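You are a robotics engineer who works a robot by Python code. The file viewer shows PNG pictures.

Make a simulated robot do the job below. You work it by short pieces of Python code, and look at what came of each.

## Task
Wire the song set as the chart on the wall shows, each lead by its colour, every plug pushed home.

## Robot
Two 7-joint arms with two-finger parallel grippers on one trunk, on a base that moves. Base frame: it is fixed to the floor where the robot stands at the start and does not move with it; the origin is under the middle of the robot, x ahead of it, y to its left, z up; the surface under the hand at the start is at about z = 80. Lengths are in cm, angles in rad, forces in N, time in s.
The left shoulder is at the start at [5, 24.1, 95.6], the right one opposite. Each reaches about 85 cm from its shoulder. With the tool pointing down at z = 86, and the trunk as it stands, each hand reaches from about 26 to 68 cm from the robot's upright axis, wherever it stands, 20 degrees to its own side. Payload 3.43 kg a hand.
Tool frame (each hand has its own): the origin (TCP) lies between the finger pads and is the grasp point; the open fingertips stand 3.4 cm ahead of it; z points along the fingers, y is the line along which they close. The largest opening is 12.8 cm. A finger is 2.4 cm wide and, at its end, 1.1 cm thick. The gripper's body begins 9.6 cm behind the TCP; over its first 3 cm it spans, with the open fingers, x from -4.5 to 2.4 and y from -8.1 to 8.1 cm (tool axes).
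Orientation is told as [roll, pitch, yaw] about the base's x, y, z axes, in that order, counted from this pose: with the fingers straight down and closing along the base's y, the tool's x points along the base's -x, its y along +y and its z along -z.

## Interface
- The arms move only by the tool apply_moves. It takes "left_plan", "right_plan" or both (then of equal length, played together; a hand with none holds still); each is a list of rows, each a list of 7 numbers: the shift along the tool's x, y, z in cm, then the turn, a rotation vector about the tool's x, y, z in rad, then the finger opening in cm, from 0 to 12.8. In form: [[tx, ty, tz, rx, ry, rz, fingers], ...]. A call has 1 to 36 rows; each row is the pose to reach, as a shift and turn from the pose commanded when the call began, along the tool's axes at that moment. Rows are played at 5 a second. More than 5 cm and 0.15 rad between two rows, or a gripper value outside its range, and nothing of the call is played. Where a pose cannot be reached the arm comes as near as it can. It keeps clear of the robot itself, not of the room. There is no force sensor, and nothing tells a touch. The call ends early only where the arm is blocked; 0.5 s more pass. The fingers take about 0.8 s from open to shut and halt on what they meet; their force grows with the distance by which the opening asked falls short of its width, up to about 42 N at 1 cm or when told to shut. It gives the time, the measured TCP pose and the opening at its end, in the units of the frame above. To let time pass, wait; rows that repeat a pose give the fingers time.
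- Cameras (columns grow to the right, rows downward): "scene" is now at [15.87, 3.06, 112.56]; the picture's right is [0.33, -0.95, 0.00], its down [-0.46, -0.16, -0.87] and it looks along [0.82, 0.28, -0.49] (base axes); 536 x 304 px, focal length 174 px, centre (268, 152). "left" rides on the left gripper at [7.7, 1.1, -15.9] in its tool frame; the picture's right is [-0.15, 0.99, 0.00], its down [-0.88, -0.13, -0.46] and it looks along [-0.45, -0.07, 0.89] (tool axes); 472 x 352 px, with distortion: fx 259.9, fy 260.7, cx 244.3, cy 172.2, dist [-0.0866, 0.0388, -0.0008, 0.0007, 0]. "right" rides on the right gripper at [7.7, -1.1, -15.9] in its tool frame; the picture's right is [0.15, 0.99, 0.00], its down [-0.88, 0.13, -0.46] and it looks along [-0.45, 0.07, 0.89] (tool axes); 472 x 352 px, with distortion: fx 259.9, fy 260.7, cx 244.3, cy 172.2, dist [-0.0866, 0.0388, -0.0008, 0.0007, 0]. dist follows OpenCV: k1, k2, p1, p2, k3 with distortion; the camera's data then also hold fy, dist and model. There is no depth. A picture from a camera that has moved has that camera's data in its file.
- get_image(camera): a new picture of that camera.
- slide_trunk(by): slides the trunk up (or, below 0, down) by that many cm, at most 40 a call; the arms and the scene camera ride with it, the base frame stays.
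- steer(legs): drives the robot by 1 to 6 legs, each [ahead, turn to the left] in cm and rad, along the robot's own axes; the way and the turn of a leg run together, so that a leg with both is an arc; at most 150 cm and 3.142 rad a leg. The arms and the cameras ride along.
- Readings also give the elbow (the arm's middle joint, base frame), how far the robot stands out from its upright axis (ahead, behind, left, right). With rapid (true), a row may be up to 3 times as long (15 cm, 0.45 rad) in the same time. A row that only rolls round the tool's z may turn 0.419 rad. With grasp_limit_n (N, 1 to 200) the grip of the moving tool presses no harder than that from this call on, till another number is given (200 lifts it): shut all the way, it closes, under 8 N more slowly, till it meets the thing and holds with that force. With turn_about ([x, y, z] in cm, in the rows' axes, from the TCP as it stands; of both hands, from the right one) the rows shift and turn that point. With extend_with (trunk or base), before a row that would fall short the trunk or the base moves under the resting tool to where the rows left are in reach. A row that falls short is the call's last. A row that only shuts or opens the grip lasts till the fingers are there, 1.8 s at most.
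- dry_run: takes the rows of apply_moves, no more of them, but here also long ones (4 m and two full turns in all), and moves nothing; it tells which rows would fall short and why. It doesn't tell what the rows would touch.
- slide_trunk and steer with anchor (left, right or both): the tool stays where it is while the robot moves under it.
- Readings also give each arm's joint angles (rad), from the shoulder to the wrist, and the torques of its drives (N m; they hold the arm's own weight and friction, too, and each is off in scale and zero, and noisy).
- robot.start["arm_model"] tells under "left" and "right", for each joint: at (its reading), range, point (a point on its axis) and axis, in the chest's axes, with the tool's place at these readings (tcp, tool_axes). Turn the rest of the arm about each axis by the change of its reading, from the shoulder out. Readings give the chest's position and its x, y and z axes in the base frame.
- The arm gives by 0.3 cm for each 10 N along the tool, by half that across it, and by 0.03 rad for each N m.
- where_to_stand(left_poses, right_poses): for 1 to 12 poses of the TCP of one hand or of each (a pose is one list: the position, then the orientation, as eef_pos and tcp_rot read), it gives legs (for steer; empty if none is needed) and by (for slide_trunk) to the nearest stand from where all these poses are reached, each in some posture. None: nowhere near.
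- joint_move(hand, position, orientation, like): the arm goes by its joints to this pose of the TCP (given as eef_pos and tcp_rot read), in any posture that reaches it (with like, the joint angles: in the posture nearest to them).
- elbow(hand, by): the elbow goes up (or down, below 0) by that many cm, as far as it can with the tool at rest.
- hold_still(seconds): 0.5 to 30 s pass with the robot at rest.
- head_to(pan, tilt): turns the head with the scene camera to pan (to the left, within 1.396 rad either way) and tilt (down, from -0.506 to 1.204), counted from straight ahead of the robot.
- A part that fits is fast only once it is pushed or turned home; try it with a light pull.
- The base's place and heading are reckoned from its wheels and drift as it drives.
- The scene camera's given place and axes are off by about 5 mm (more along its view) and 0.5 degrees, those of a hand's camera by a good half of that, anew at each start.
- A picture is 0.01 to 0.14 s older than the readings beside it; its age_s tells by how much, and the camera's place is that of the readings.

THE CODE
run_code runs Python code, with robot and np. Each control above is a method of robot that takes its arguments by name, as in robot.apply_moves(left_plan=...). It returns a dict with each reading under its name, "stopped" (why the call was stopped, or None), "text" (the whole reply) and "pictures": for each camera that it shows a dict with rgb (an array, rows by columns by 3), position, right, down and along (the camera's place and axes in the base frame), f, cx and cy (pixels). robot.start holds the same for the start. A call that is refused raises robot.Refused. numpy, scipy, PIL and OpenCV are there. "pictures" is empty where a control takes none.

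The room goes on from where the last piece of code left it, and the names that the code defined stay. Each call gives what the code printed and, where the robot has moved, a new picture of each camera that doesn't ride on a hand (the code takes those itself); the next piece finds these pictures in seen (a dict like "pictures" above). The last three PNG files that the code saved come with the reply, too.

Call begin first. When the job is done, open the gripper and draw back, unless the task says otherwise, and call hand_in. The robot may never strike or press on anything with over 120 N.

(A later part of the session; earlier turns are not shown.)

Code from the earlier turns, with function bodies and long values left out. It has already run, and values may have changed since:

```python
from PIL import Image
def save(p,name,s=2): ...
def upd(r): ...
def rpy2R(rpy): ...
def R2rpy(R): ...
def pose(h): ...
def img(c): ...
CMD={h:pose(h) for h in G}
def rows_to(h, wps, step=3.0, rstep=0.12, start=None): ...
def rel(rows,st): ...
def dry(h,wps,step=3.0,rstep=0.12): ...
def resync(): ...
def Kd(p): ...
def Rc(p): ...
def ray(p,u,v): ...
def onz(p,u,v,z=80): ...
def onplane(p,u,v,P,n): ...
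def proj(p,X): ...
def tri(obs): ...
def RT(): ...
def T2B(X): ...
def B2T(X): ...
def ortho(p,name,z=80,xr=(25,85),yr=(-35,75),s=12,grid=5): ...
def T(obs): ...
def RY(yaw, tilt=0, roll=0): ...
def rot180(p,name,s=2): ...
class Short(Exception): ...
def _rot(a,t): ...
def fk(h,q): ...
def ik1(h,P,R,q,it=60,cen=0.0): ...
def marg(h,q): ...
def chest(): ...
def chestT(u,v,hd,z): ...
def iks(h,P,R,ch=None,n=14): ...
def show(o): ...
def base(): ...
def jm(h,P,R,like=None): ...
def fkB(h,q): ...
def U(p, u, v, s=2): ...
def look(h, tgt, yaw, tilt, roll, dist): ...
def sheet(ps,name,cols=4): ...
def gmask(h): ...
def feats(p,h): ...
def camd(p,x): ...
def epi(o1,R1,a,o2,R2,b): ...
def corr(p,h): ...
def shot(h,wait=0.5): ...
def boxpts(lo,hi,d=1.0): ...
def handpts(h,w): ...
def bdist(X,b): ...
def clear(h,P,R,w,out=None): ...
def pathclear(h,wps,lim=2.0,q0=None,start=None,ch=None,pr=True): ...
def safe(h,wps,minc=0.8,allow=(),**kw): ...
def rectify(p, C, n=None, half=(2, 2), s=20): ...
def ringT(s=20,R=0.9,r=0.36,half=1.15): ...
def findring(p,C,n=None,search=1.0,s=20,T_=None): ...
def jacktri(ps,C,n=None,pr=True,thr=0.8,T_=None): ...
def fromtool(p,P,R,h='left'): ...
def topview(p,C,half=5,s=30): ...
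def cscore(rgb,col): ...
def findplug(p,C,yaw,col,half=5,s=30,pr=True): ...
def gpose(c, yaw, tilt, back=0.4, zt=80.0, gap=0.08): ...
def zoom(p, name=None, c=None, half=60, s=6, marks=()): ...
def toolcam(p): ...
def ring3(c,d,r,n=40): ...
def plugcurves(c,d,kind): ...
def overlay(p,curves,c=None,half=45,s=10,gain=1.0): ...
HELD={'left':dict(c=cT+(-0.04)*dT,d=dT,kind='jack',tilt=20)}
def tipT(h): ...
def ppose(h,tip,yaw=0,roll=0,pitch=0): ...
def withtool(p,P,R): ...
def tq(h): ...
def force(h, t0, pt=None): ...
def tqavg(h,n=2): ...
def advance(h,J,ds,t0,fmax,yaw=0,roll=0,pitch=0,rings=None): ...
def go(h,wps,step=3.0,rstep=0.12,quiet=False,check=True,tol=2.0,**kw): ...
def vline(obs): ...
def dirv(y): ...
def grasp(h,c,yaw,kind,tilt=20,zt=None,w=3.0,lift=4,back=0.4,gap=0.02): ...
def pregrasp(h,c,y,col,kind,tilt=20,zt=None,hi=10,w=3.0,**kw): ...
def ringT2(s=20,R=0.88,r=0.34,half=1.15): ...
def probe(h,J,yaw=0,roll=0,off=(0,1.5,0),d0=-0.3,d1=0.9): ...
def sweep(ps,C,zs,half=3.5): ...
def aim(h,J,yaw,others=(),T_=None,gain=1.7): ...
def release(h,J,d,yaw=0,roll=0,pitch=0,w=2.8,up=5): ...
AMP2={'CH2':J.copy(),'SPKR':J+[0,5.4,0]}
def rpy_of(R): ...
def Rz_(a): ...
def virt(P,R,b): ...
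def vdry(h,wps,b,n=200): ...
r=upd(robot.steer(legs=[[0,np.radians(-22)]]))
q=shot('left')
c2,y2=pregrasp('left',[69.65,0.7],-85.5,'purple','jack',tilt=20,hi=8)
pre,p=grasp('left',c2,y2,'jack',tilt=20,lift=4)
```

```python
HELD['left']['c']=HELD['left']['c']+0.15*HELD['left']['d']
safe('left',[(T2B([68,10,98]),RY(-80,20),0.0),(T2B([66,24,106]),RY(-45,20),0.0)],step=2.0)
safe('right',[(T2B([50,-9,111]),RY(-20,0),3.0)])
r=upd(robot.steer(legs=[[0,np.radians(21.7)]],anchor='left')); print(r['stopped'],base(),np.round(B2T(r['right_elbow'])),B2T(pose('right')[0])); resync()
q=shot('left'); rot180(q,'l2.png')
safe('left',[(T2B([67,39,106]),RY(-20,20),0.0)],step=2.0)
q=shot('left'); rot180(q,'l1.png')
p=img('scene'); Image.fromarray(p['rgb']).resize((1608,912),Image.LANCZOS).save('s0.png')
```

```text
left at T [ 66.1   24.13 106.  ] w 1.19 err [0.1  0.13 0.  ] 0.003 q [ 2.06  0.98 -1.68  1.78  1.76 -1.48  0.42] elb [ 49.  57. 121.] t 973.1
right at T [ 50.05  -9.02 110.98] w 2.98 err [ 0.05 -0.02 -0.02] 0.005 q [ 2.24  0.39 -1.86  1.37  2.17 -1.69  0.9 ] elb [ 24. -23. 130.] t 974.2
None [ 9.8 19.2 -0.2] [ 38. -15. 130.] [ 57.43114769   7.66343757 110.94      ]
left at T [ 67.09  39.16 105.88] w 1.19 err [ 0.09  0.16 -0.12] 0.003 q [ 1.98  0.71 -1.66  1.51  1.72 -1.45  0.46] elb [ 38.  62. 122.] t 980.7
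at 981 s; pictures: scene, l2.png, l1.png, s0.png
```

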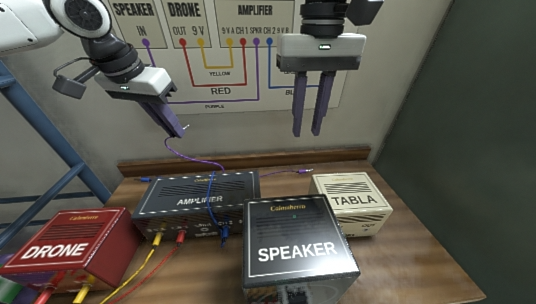

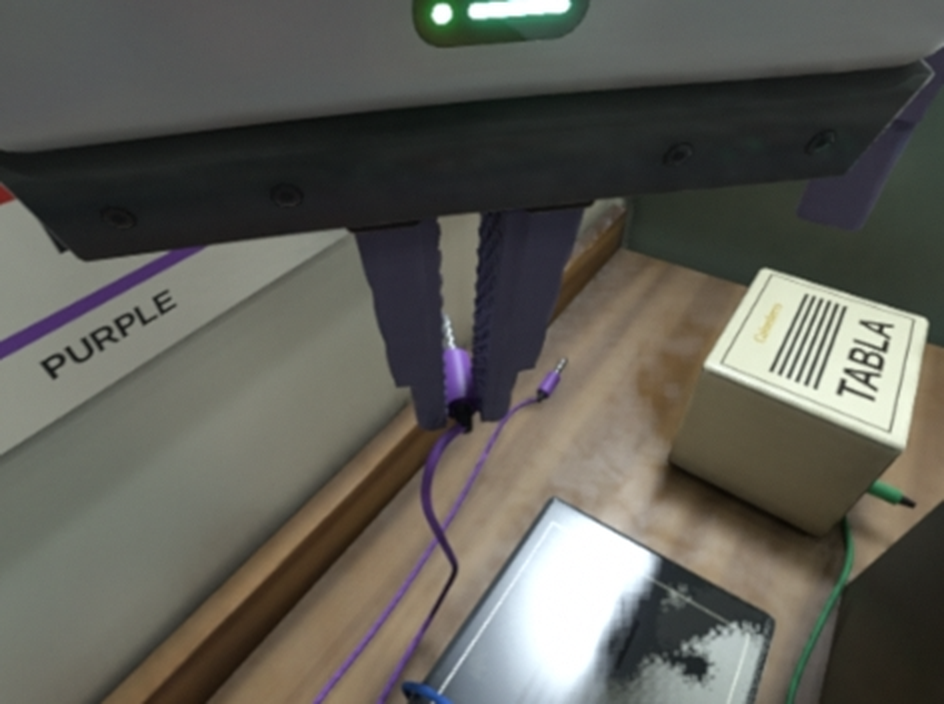

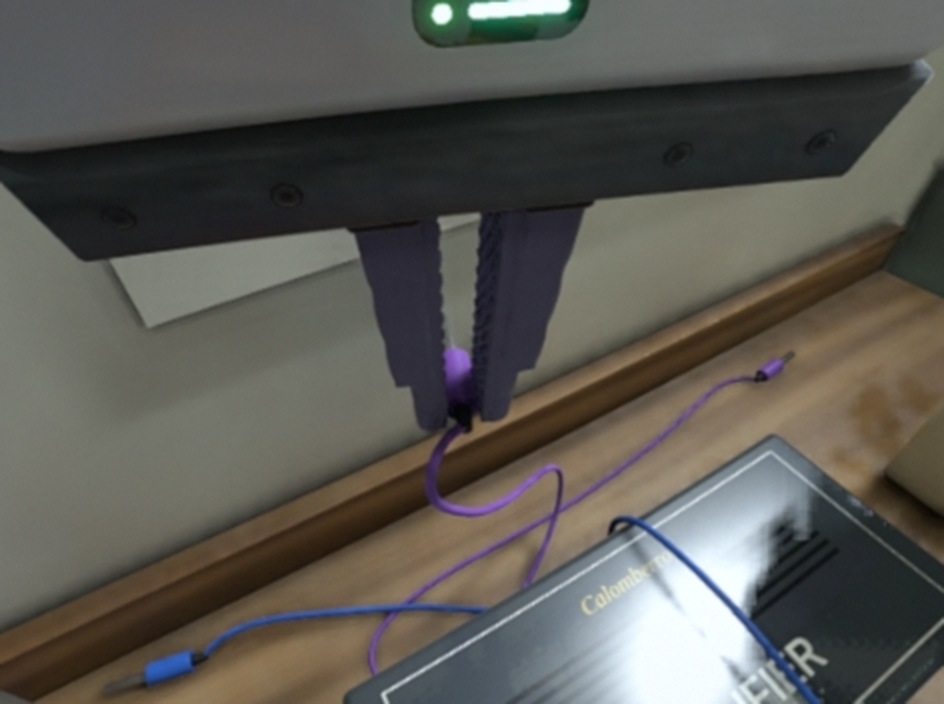

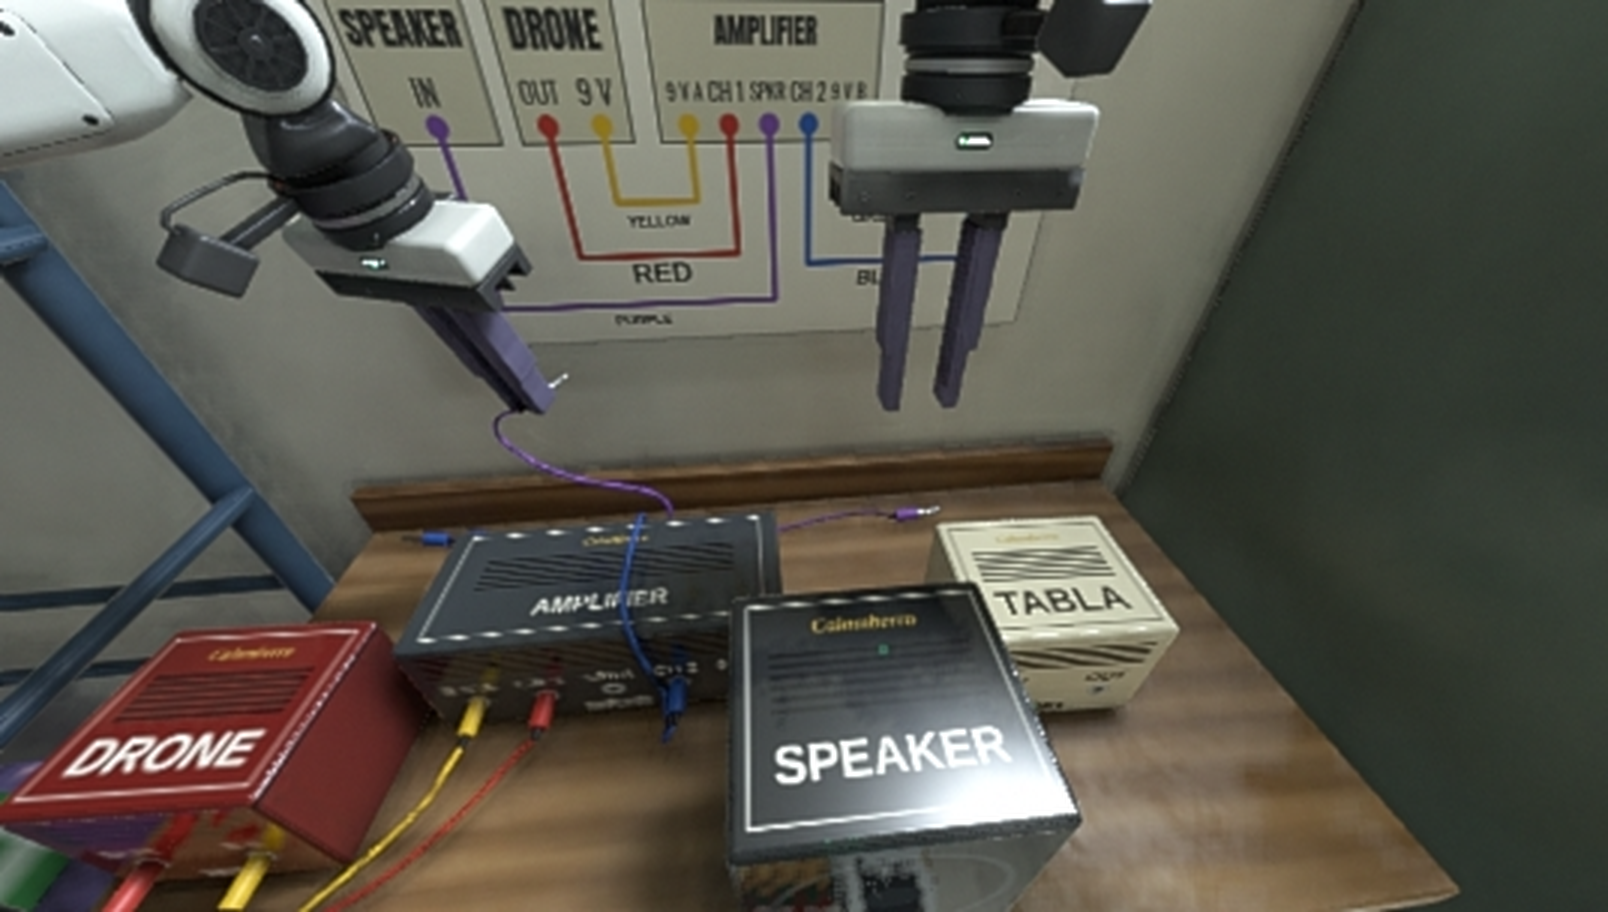

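```python
safe('right',[(T2B([55.5,0,111]),RY(0,0),3.0)])
safe('left',[(T2B([66,47,111]),RY(25,20),0.0)],step=2.0)
q=shot('left'); rot180(q,'l1.png')
p=img('scene'); Image.fromarray(p['rgb']).resize((1608,912),Image.LANCZOS).save('s0.png')
```

```text
right at T [ 5.5300e+01 -1.0000e-02  1.1091e+02] w 2.98 err [-0.2  -0.01 -0.09] 0.006 q [ 2.28  0.62 -1.87  1.54  2.13 -1.73  0.87] elb [ 35. -22. 129.] t 982.3
left at T [ 65.99  47.23 110.84] w 1.19 err [-0.01  0.23 -0.16] 0.004 q [ 2.15  0.71 -1.77  1.44  1.66 -1.66  1.12] elb [ 36.  62. 125.] t 984.0
at 985 s; pictures: scene, l1.png, s0.png
```

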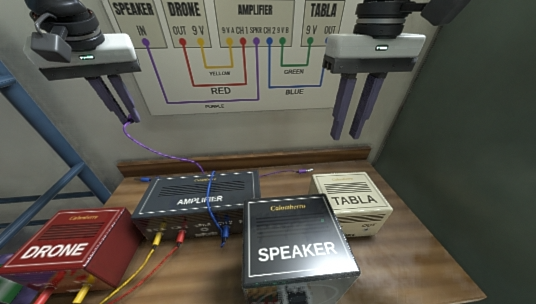

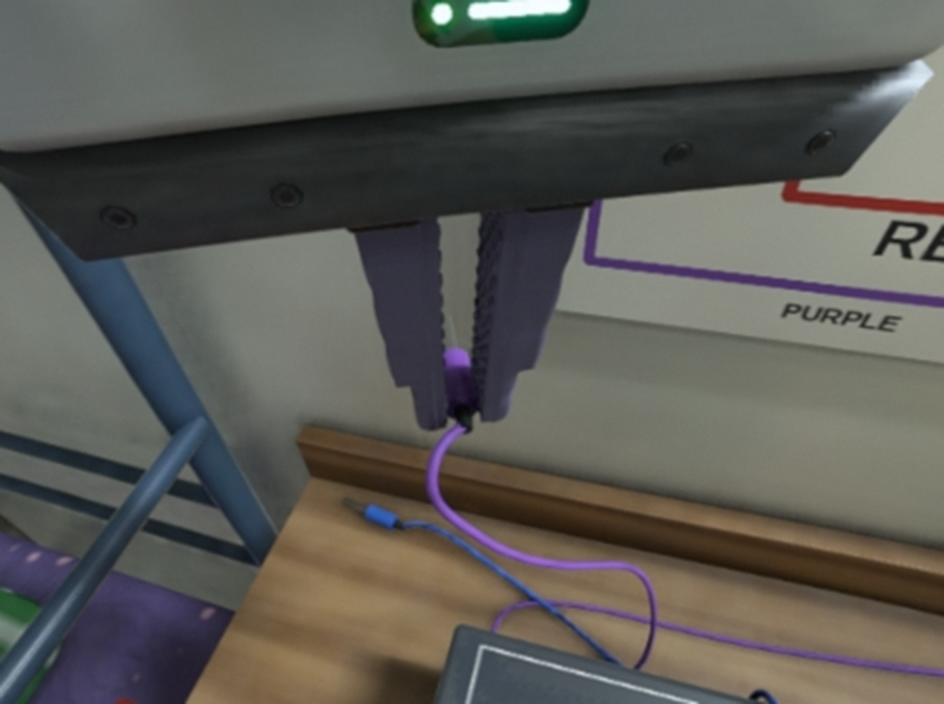

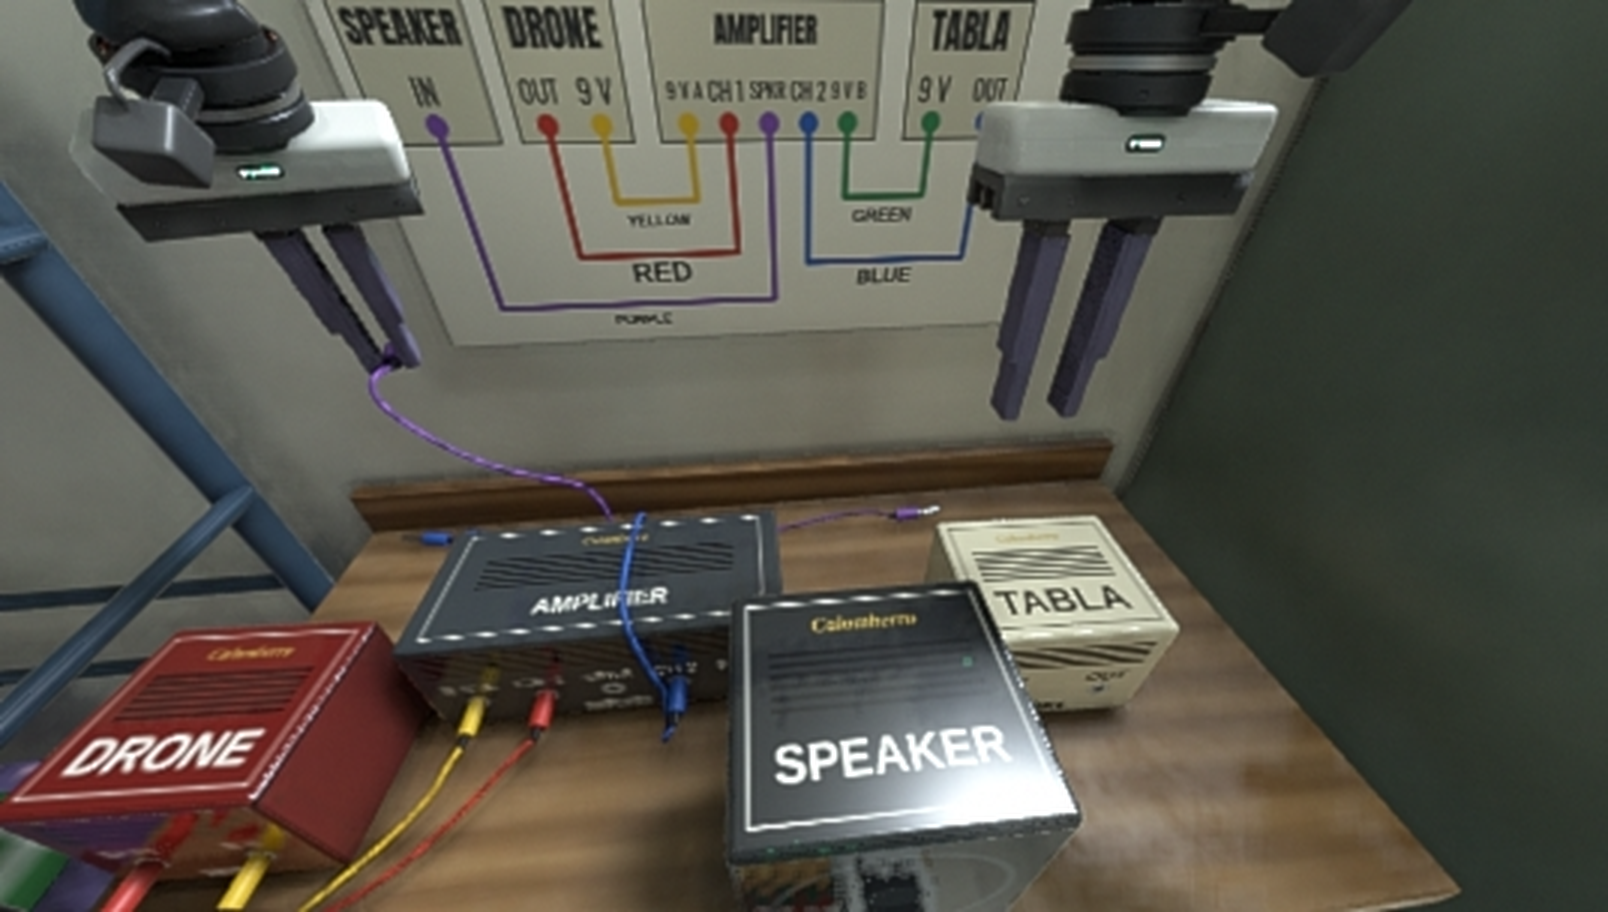

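```python
r=upd(robot.steer(legs=[[-11.5,0]])); print(r['stopped'],base()); resync()
q=shot('left'); rot180(q,'l2.png')
J=AMP2['SPKR'].copy(); rl=-8
safe('left',[ppose('left',[51,41,100],0,rl),ppose('left',[46.5,35,93],0,rl),ppose('left',J+[-4,0,3],0,rl)],step=2.0)
q=shot('left'); rot180(q,'l1.png')
p=img('scene'); Image.fromarray(p['rgb'][100:260,110:310]).resize((1200,960),Image.LANCZOS).save('s0.png')
```

```text
None [-1.6 19.2 -0.5]
left at T [41.06 33.03 90.12] w 1.19 err [-0.16  0.12  0.2 ] 0.005 q [ 1.81  0.82 -1.85  2.22  1.31 -1.21  1.49] elb [ 26.  65. 117.] t 990.6
at 991 s; pictures: scene, l2.png, l1.png, s0.png
```

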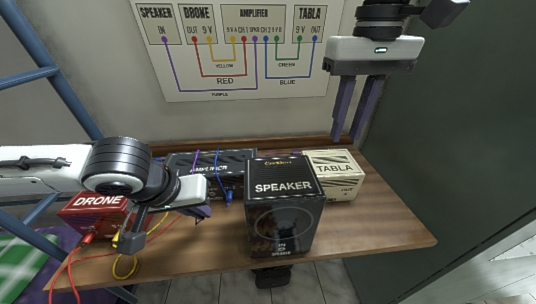

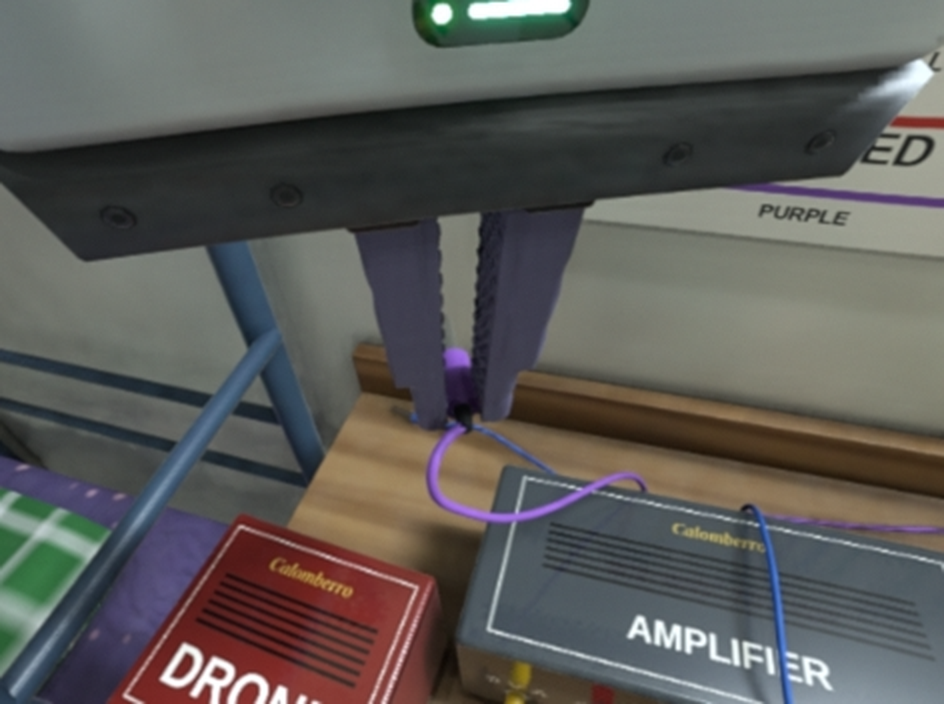

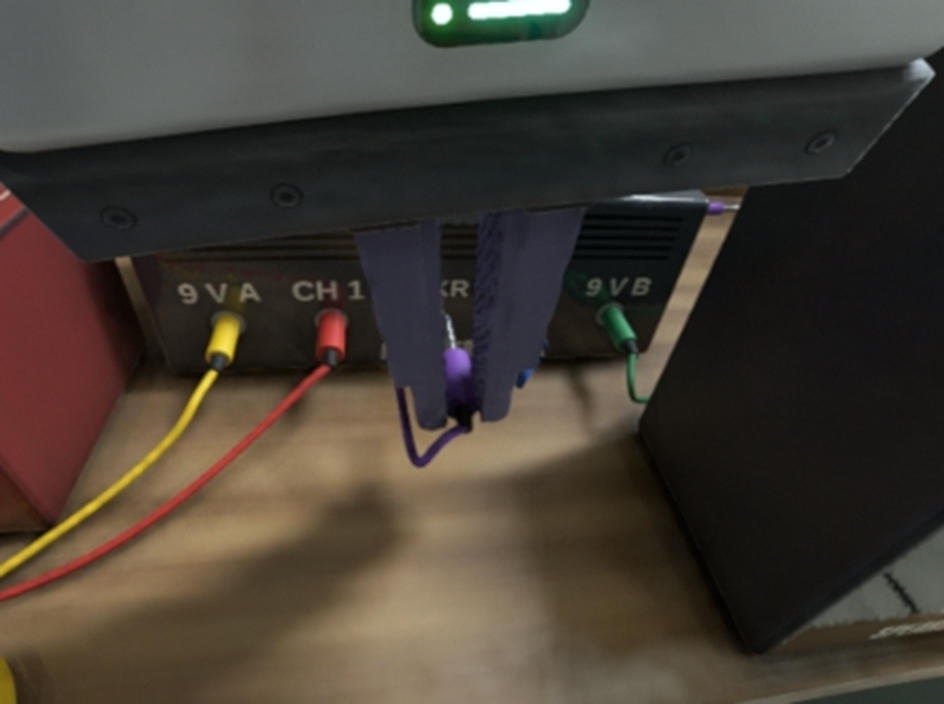

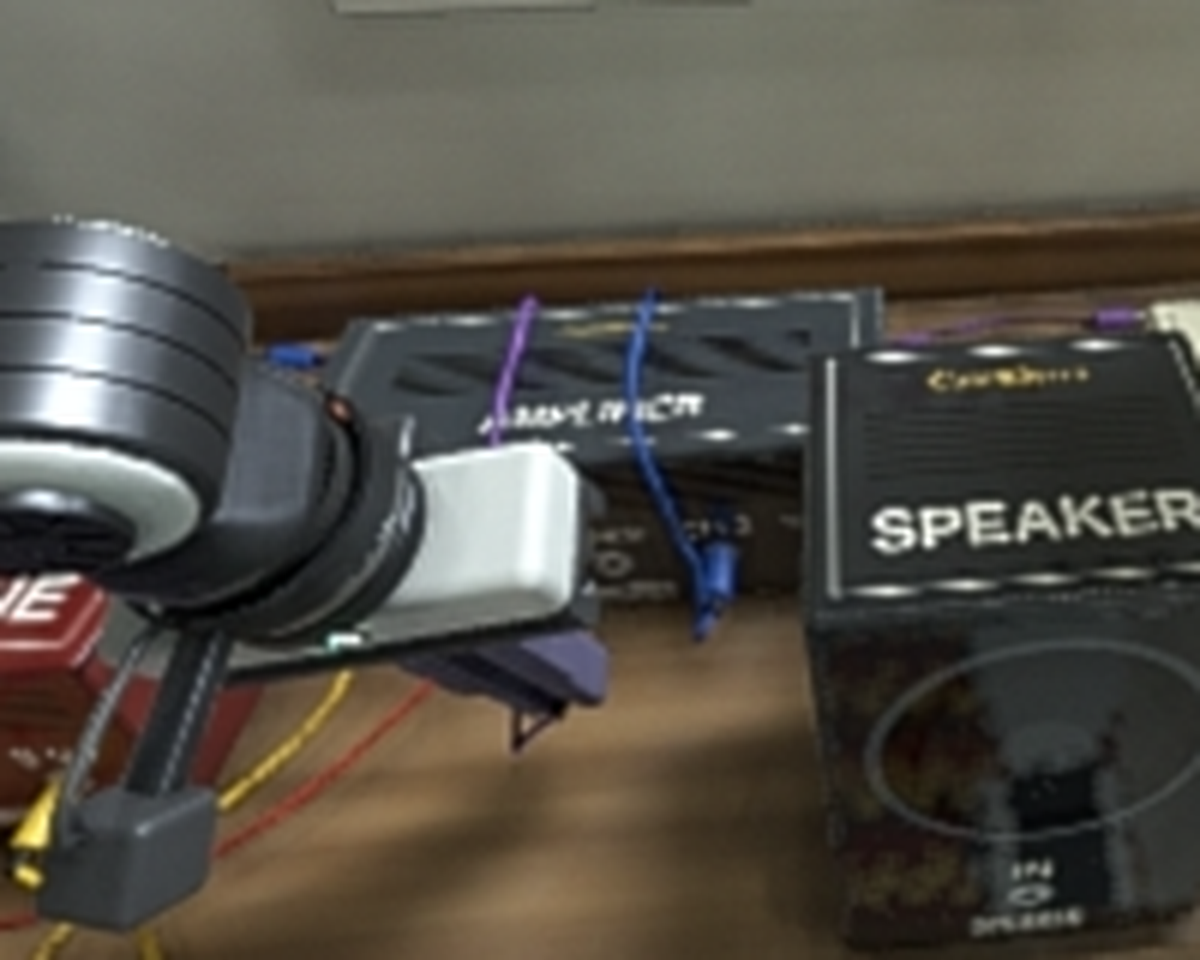

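```python
go('left',[ppose('left',J+[-2.0,0.7,0.6],0,rl)],step=1.0)
p1=aim('left',J,0); rot180(p1,'l1.png')
```

```text
left at T [43.19 33.6  87.62] w 1.19 err [-0.04 -0.01  0.1 ] 0.005 q [ 1.75  0.82 -1.87  2.14  1.25 -1.16  1.44] elb [ 26.  65. 116.] t 992.3
ring [ 0.     0.079 -0.077] 0.76
at 993 s; pictures: scene, l0.png, l1.png
```

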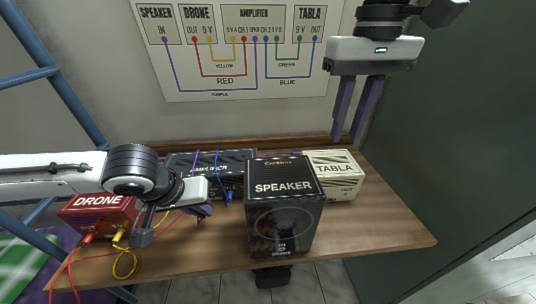

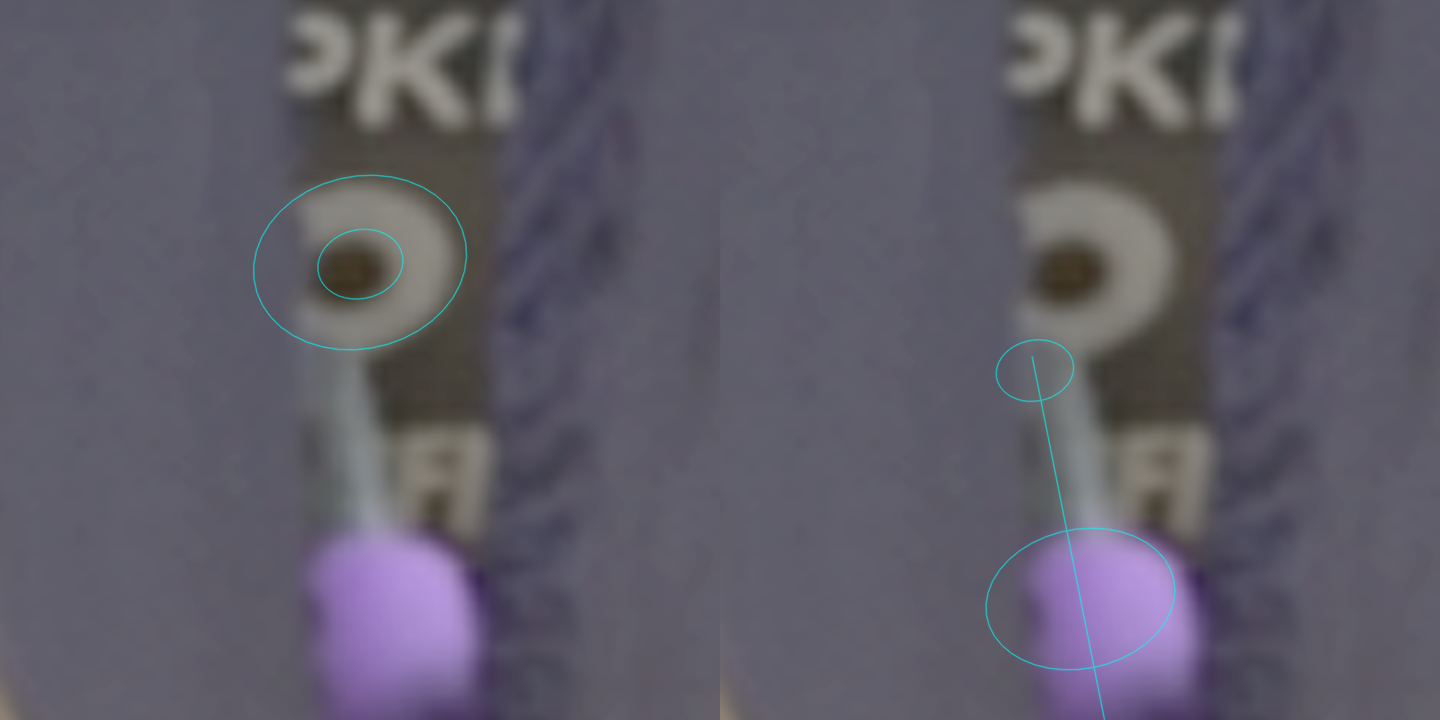

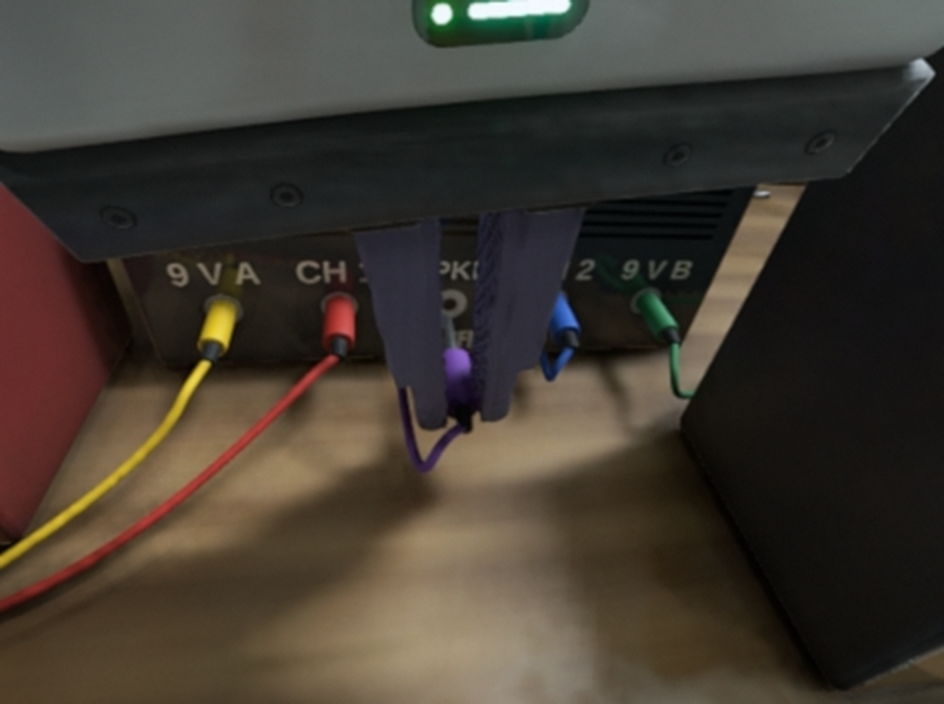

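```python
J=J+[0,0.08,0]
dc=probe('left',J,0,rl,off=(0,1.3,0.0),d0=-0.4)
J=J+[dc-0.07,0,0]
go('left',[ppose('left',J+[-0.9,0.6,0.0],0,rl)],step=1.0); p1=aim('left',J,0)
go('left',[ppose('left',J+[-0.6,0,0],0,rl)],step=1.0)
p1=aim('left',J,0); print(J)
```

```text
[(-0.4, 0.1), (-0.3, 0.1), (-0.2, 0.1), (-0.1, 0.2), (-0.0, 0.2), (0.1, 1.9), (0.2, 3.0), (0.3, 5.0)] contact at -0.01
left at T [44.22 33.73 87.  ] w 1.19 err [-0.02  0.14  0.08] 0.001 q [ 1.76  0.8  -1.9   2.11  1.26 -1.13  1.42] elb [ 26.  64. 116.] t 1008.1
ring [ 0.    -0.022 -0.038] 0.79
left at T [44.43 33.14 86.93] w 1.19 err [-0.12  0.15  0.01] 0.002 q [ 1.76  0.78 -1.89  2.09  1.26 -1.13  1.43] elb [ 26.  64. 116.] t 1009.1
ring [ 0.    -0.052  0.018] 0.58
[51.07054781 32.58       84.        ]
at 1010 s; pictures: scene, l0.png
```

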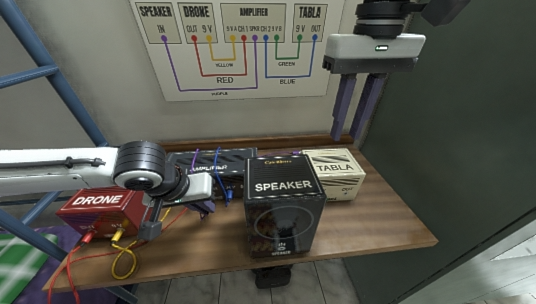

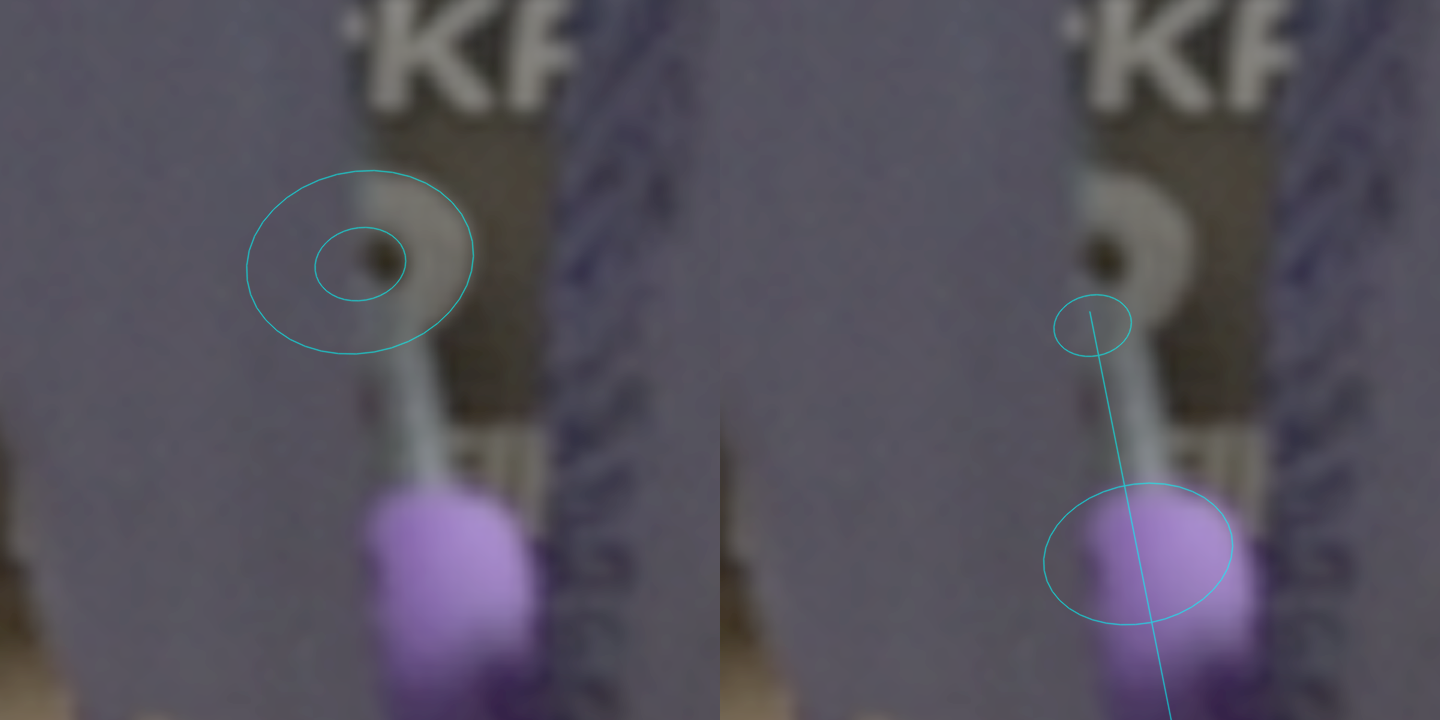

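```python
J=np.array([51.08,32.57,83.98])
go('left',[ppose('left',J+[-0.45,0,0],0,rl)],quiet=True); t0=tqavg('left')
p,d=advance('left',J,[-0.2,0,0.25,0.5,0.8,1.2,1.6,2.0],t0,7.5,yaw=0,roll=rl)
```

```text
-0.20 F [-0.2  0.1  0.3] dev [-0.19  0.13  0.24] w 1.19 
0.00 F [ 0.  0. -0.] dev [-0.16  0.15  0.13] w 1.19 
0.25 F [ 0.1  0.  -0.1] dev [-0.15  0.08  0.25] w 1.19 
0.50 F [-2.2  0.3 -0.6] dev [-0.2   0.07  0.13] w 1.19 
0.80 F [-0.3  0.4 -2.8] dev [-0.11  0.11 -0.04] w 1.19 
1.20 F [-0.8  1.3 -2.7] dev [-0.11 -0.02 -0.05] w 1.19 
1.60 F [-4.   2.2 -0.7] dev [-0.25  0.03  0.13] w 1.2 
2.00 F [-2.6  2.7 -1. ] dev [-0.26  0.04  0.1 ] w 1.2
at 1019 s; pictures: scene, l0.png
```

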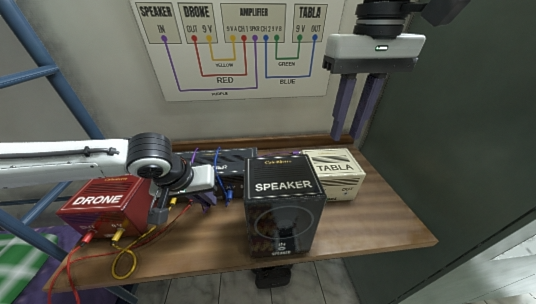

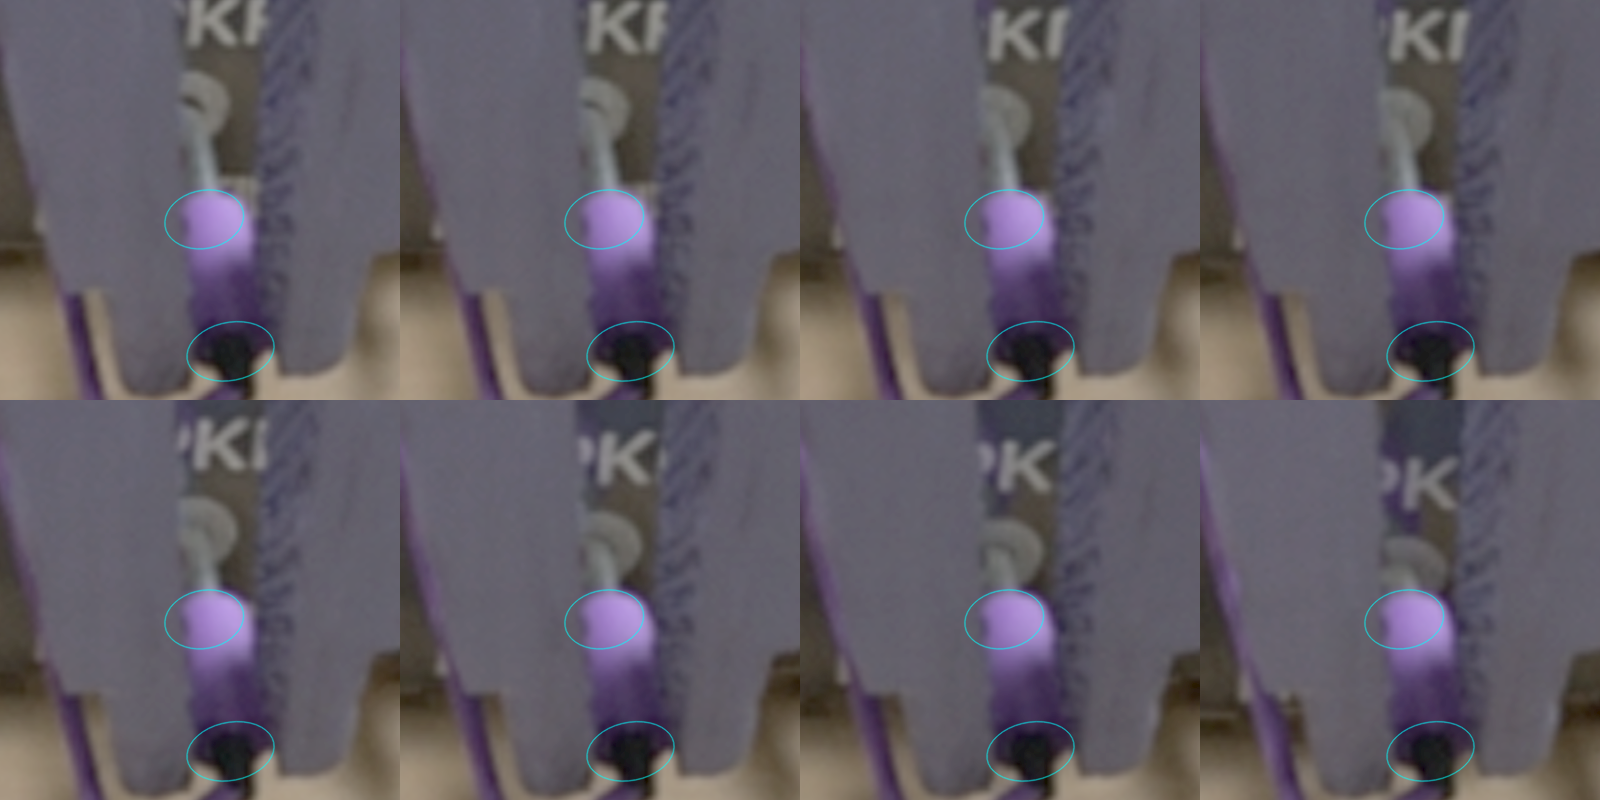

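```python
J=J+[0,0.06,-0.02]
p,d=advance('left',J,[2.3,2.5,2.7,2.9,3.1,3.25,3.4,3.55,3.7,3.82,3.94,4.06],t0,14.5,yaw=0,roll=rl)
```

```text
2.30 F [-6.   2.4 -0.5] dev [-0.3   0.04  0.06] w 1.2 
2.50 F [-8.7  2.   0.2] dev [-0.46  0.1   0.06] w 1.19 
2.70 F [-10.4   1.7  -0. ] dev [-0.54  0.07  0.02] w 1.19 
2.90 F [-8.5  1.6 -0.8] dev [-0.5  -0.06  0.04] w 1.19 
3.10 F [-8.6  1.4 -0.5] dev [-0.51  0.08 -0.07] w 1.19 
3.25 F [-8.6  1.2 -0.5] dev [-0.45  0.08 -0.02] w 1.19 
3.40 F [-8.7  2.2 -1.4] dev [-0.47  0.11  0.09] w 1.19 
3.55 F [-8.6  2.2 -1.7] dev [-0.51  0.03  0.08] w 1.19 
3.70 F [-10.3   2.9   0.1] dev [-0.61  0.03  0.03] w 1.2 
3.82 F [-11.    1.4  -1.4] dev [-0.72  0.04  0.04] w 1.2 
3.94 F [-12.7   1.7  -1.1] dev [-0.83  0.04  0.05] w 1.2 
4.06 F [-14.6   2.2  -0.6] dev [-0.94  0.03  0.05] w 1.2
at 1031 s; pictures: scene, l0.png
```

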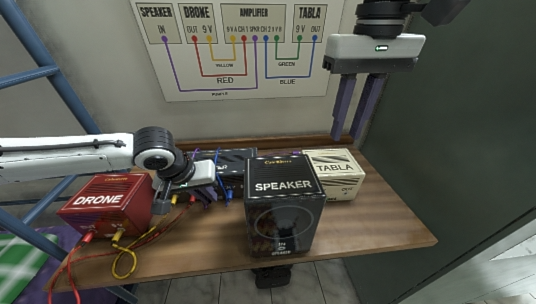

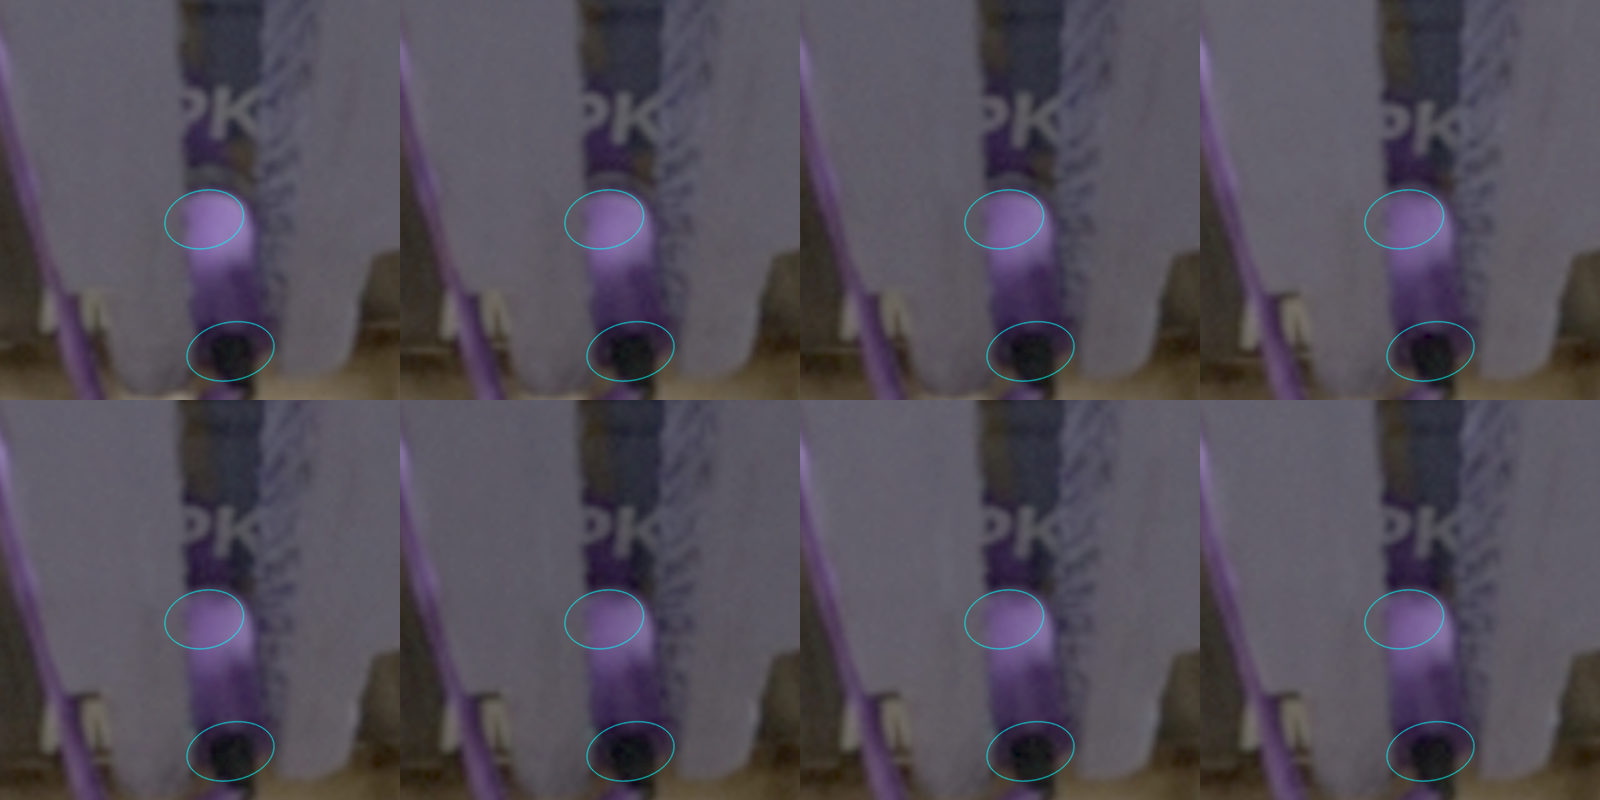

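```python
q=release('left',J,d,0,rl,w=2.5,up=5); rot180(q,'l1.png')
P,R=CMD['left']; safe('left',[(P+RT()@np.array([-3,1,5.]),R,2.5)]); q=shot('left'); rot180(q,'l2.png')
```

```text
3.94 [-12.8   2.   -1. ]; 3.82 [-11.    1.7  -1.4]; 3.70 [-9.2  2.4 -1.8]; 3.58 [-7.6  2.3 -2.1]; 3.46 [-5.9  1.7 -2.6]; 3.34 [-3.5  1.1 -2.9]; 3.22 [-2.1  0.8 -3.4]; left at T [46.61 33.8  91.65] w 2.52 err [-0.05  0.11  0.12] 0.004 q [ 1.81  0.79 -1.82  2.02  1.39 -1.19  1.31] elb [ 26.  64. 118.] t 1040.5
left at T [43.46 34.76 96.86] w 2.52 err [-0.2   0.06  0.33] 0.004 q [ 1.93  0.86 -1.77  2.13  1.51 -1.28  1.32] elb [ 24.  66. 120.] t 1041.8
at 1042 s; pictures: scene, l1.png, l2.png
```

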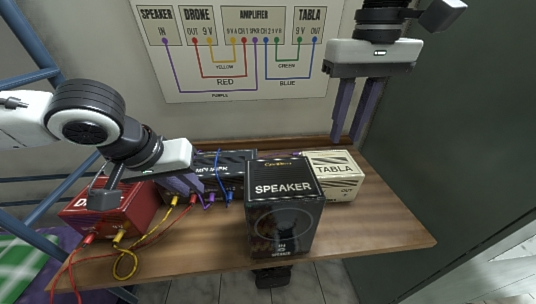

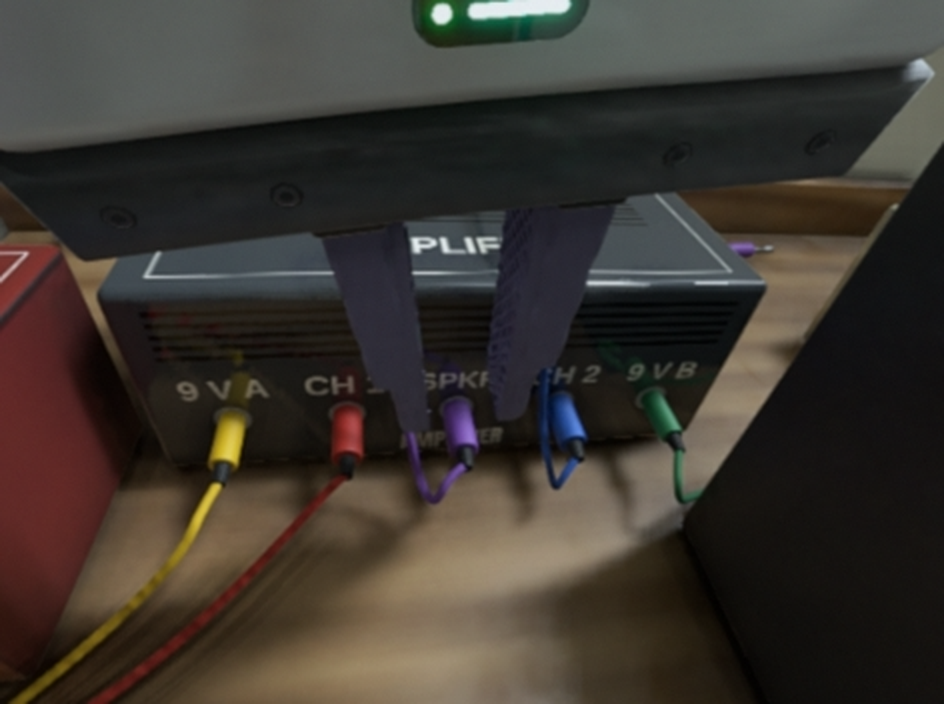

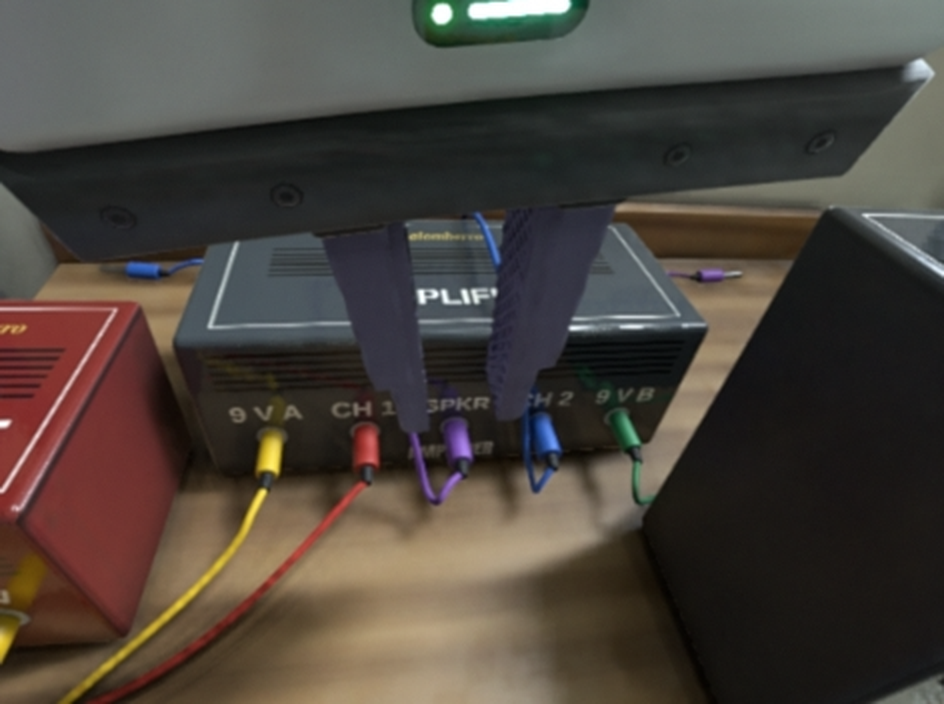

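```python
safe('left',[(T2B([46,38,104]),RY(10,10,-5),2.0),(T2B([52,45,104]),RY(45,0,0),2.0)])
r=upd(robot.steer(legs=[[11.3,0]])); print(r['stopped'],base()); resync()
safe('left',[(T2B([69,44,101]),RY(85,0,0),8.0)]); qa=shot('left')
safe('left',[(T2B([69,34,101]),RY(85,0,0),8.0)]); qb=shot('left')
A=ortho(qa,None,z=80.3,xr=(62,80),yr=(20,66),s=30); B=ortho(qb,None,z=80.3,xr=(62,80),yr=(20,66),s=30)
Image.fromarray(np.vstack([np.array(A),np.array(B)])).save('l2.png'); rot180(qa,'l1.png'); rot180(qb,'l0.png')
print(B2T(qa['position']),B2T(qb['position']))
```

```text
left at T [ 51.99  45.04 104.03] w 2.0 err [-0.01  0.04  0.03] 0.006 q [ 1.99  0.66 -1.78  1.29  1.88 -1.72  1.4 ] elb [ 27.  61. 123.] t 1044.6
None [10.2 19.7  0.1]
left at T [ 68.64  43.97 101.26] w 8.01 err [-0.36 -0.03  0.26] 0.005 q [ 1.93  0.5  -1.84  1.02  1.88 -1.65  1.98] elb [ 41.  56. 122.] t 1047.2
left at T [ 68.53  33.95 101.3 ] w 8.01 err [-0.47 -0.05  0.3 ] 0.004 q [ 1.91  0.29 -1.81  0.96  1.91 -1.65  2.13] elb [ 44.  50. 122.] t 1049.0
[ 66.6200156   36.08273747 116.91735294] [ 66.67024975  26.27846954 117.10923297]
at 1049 s; pictures: scene, l2.png, l1.png, l0.png
```

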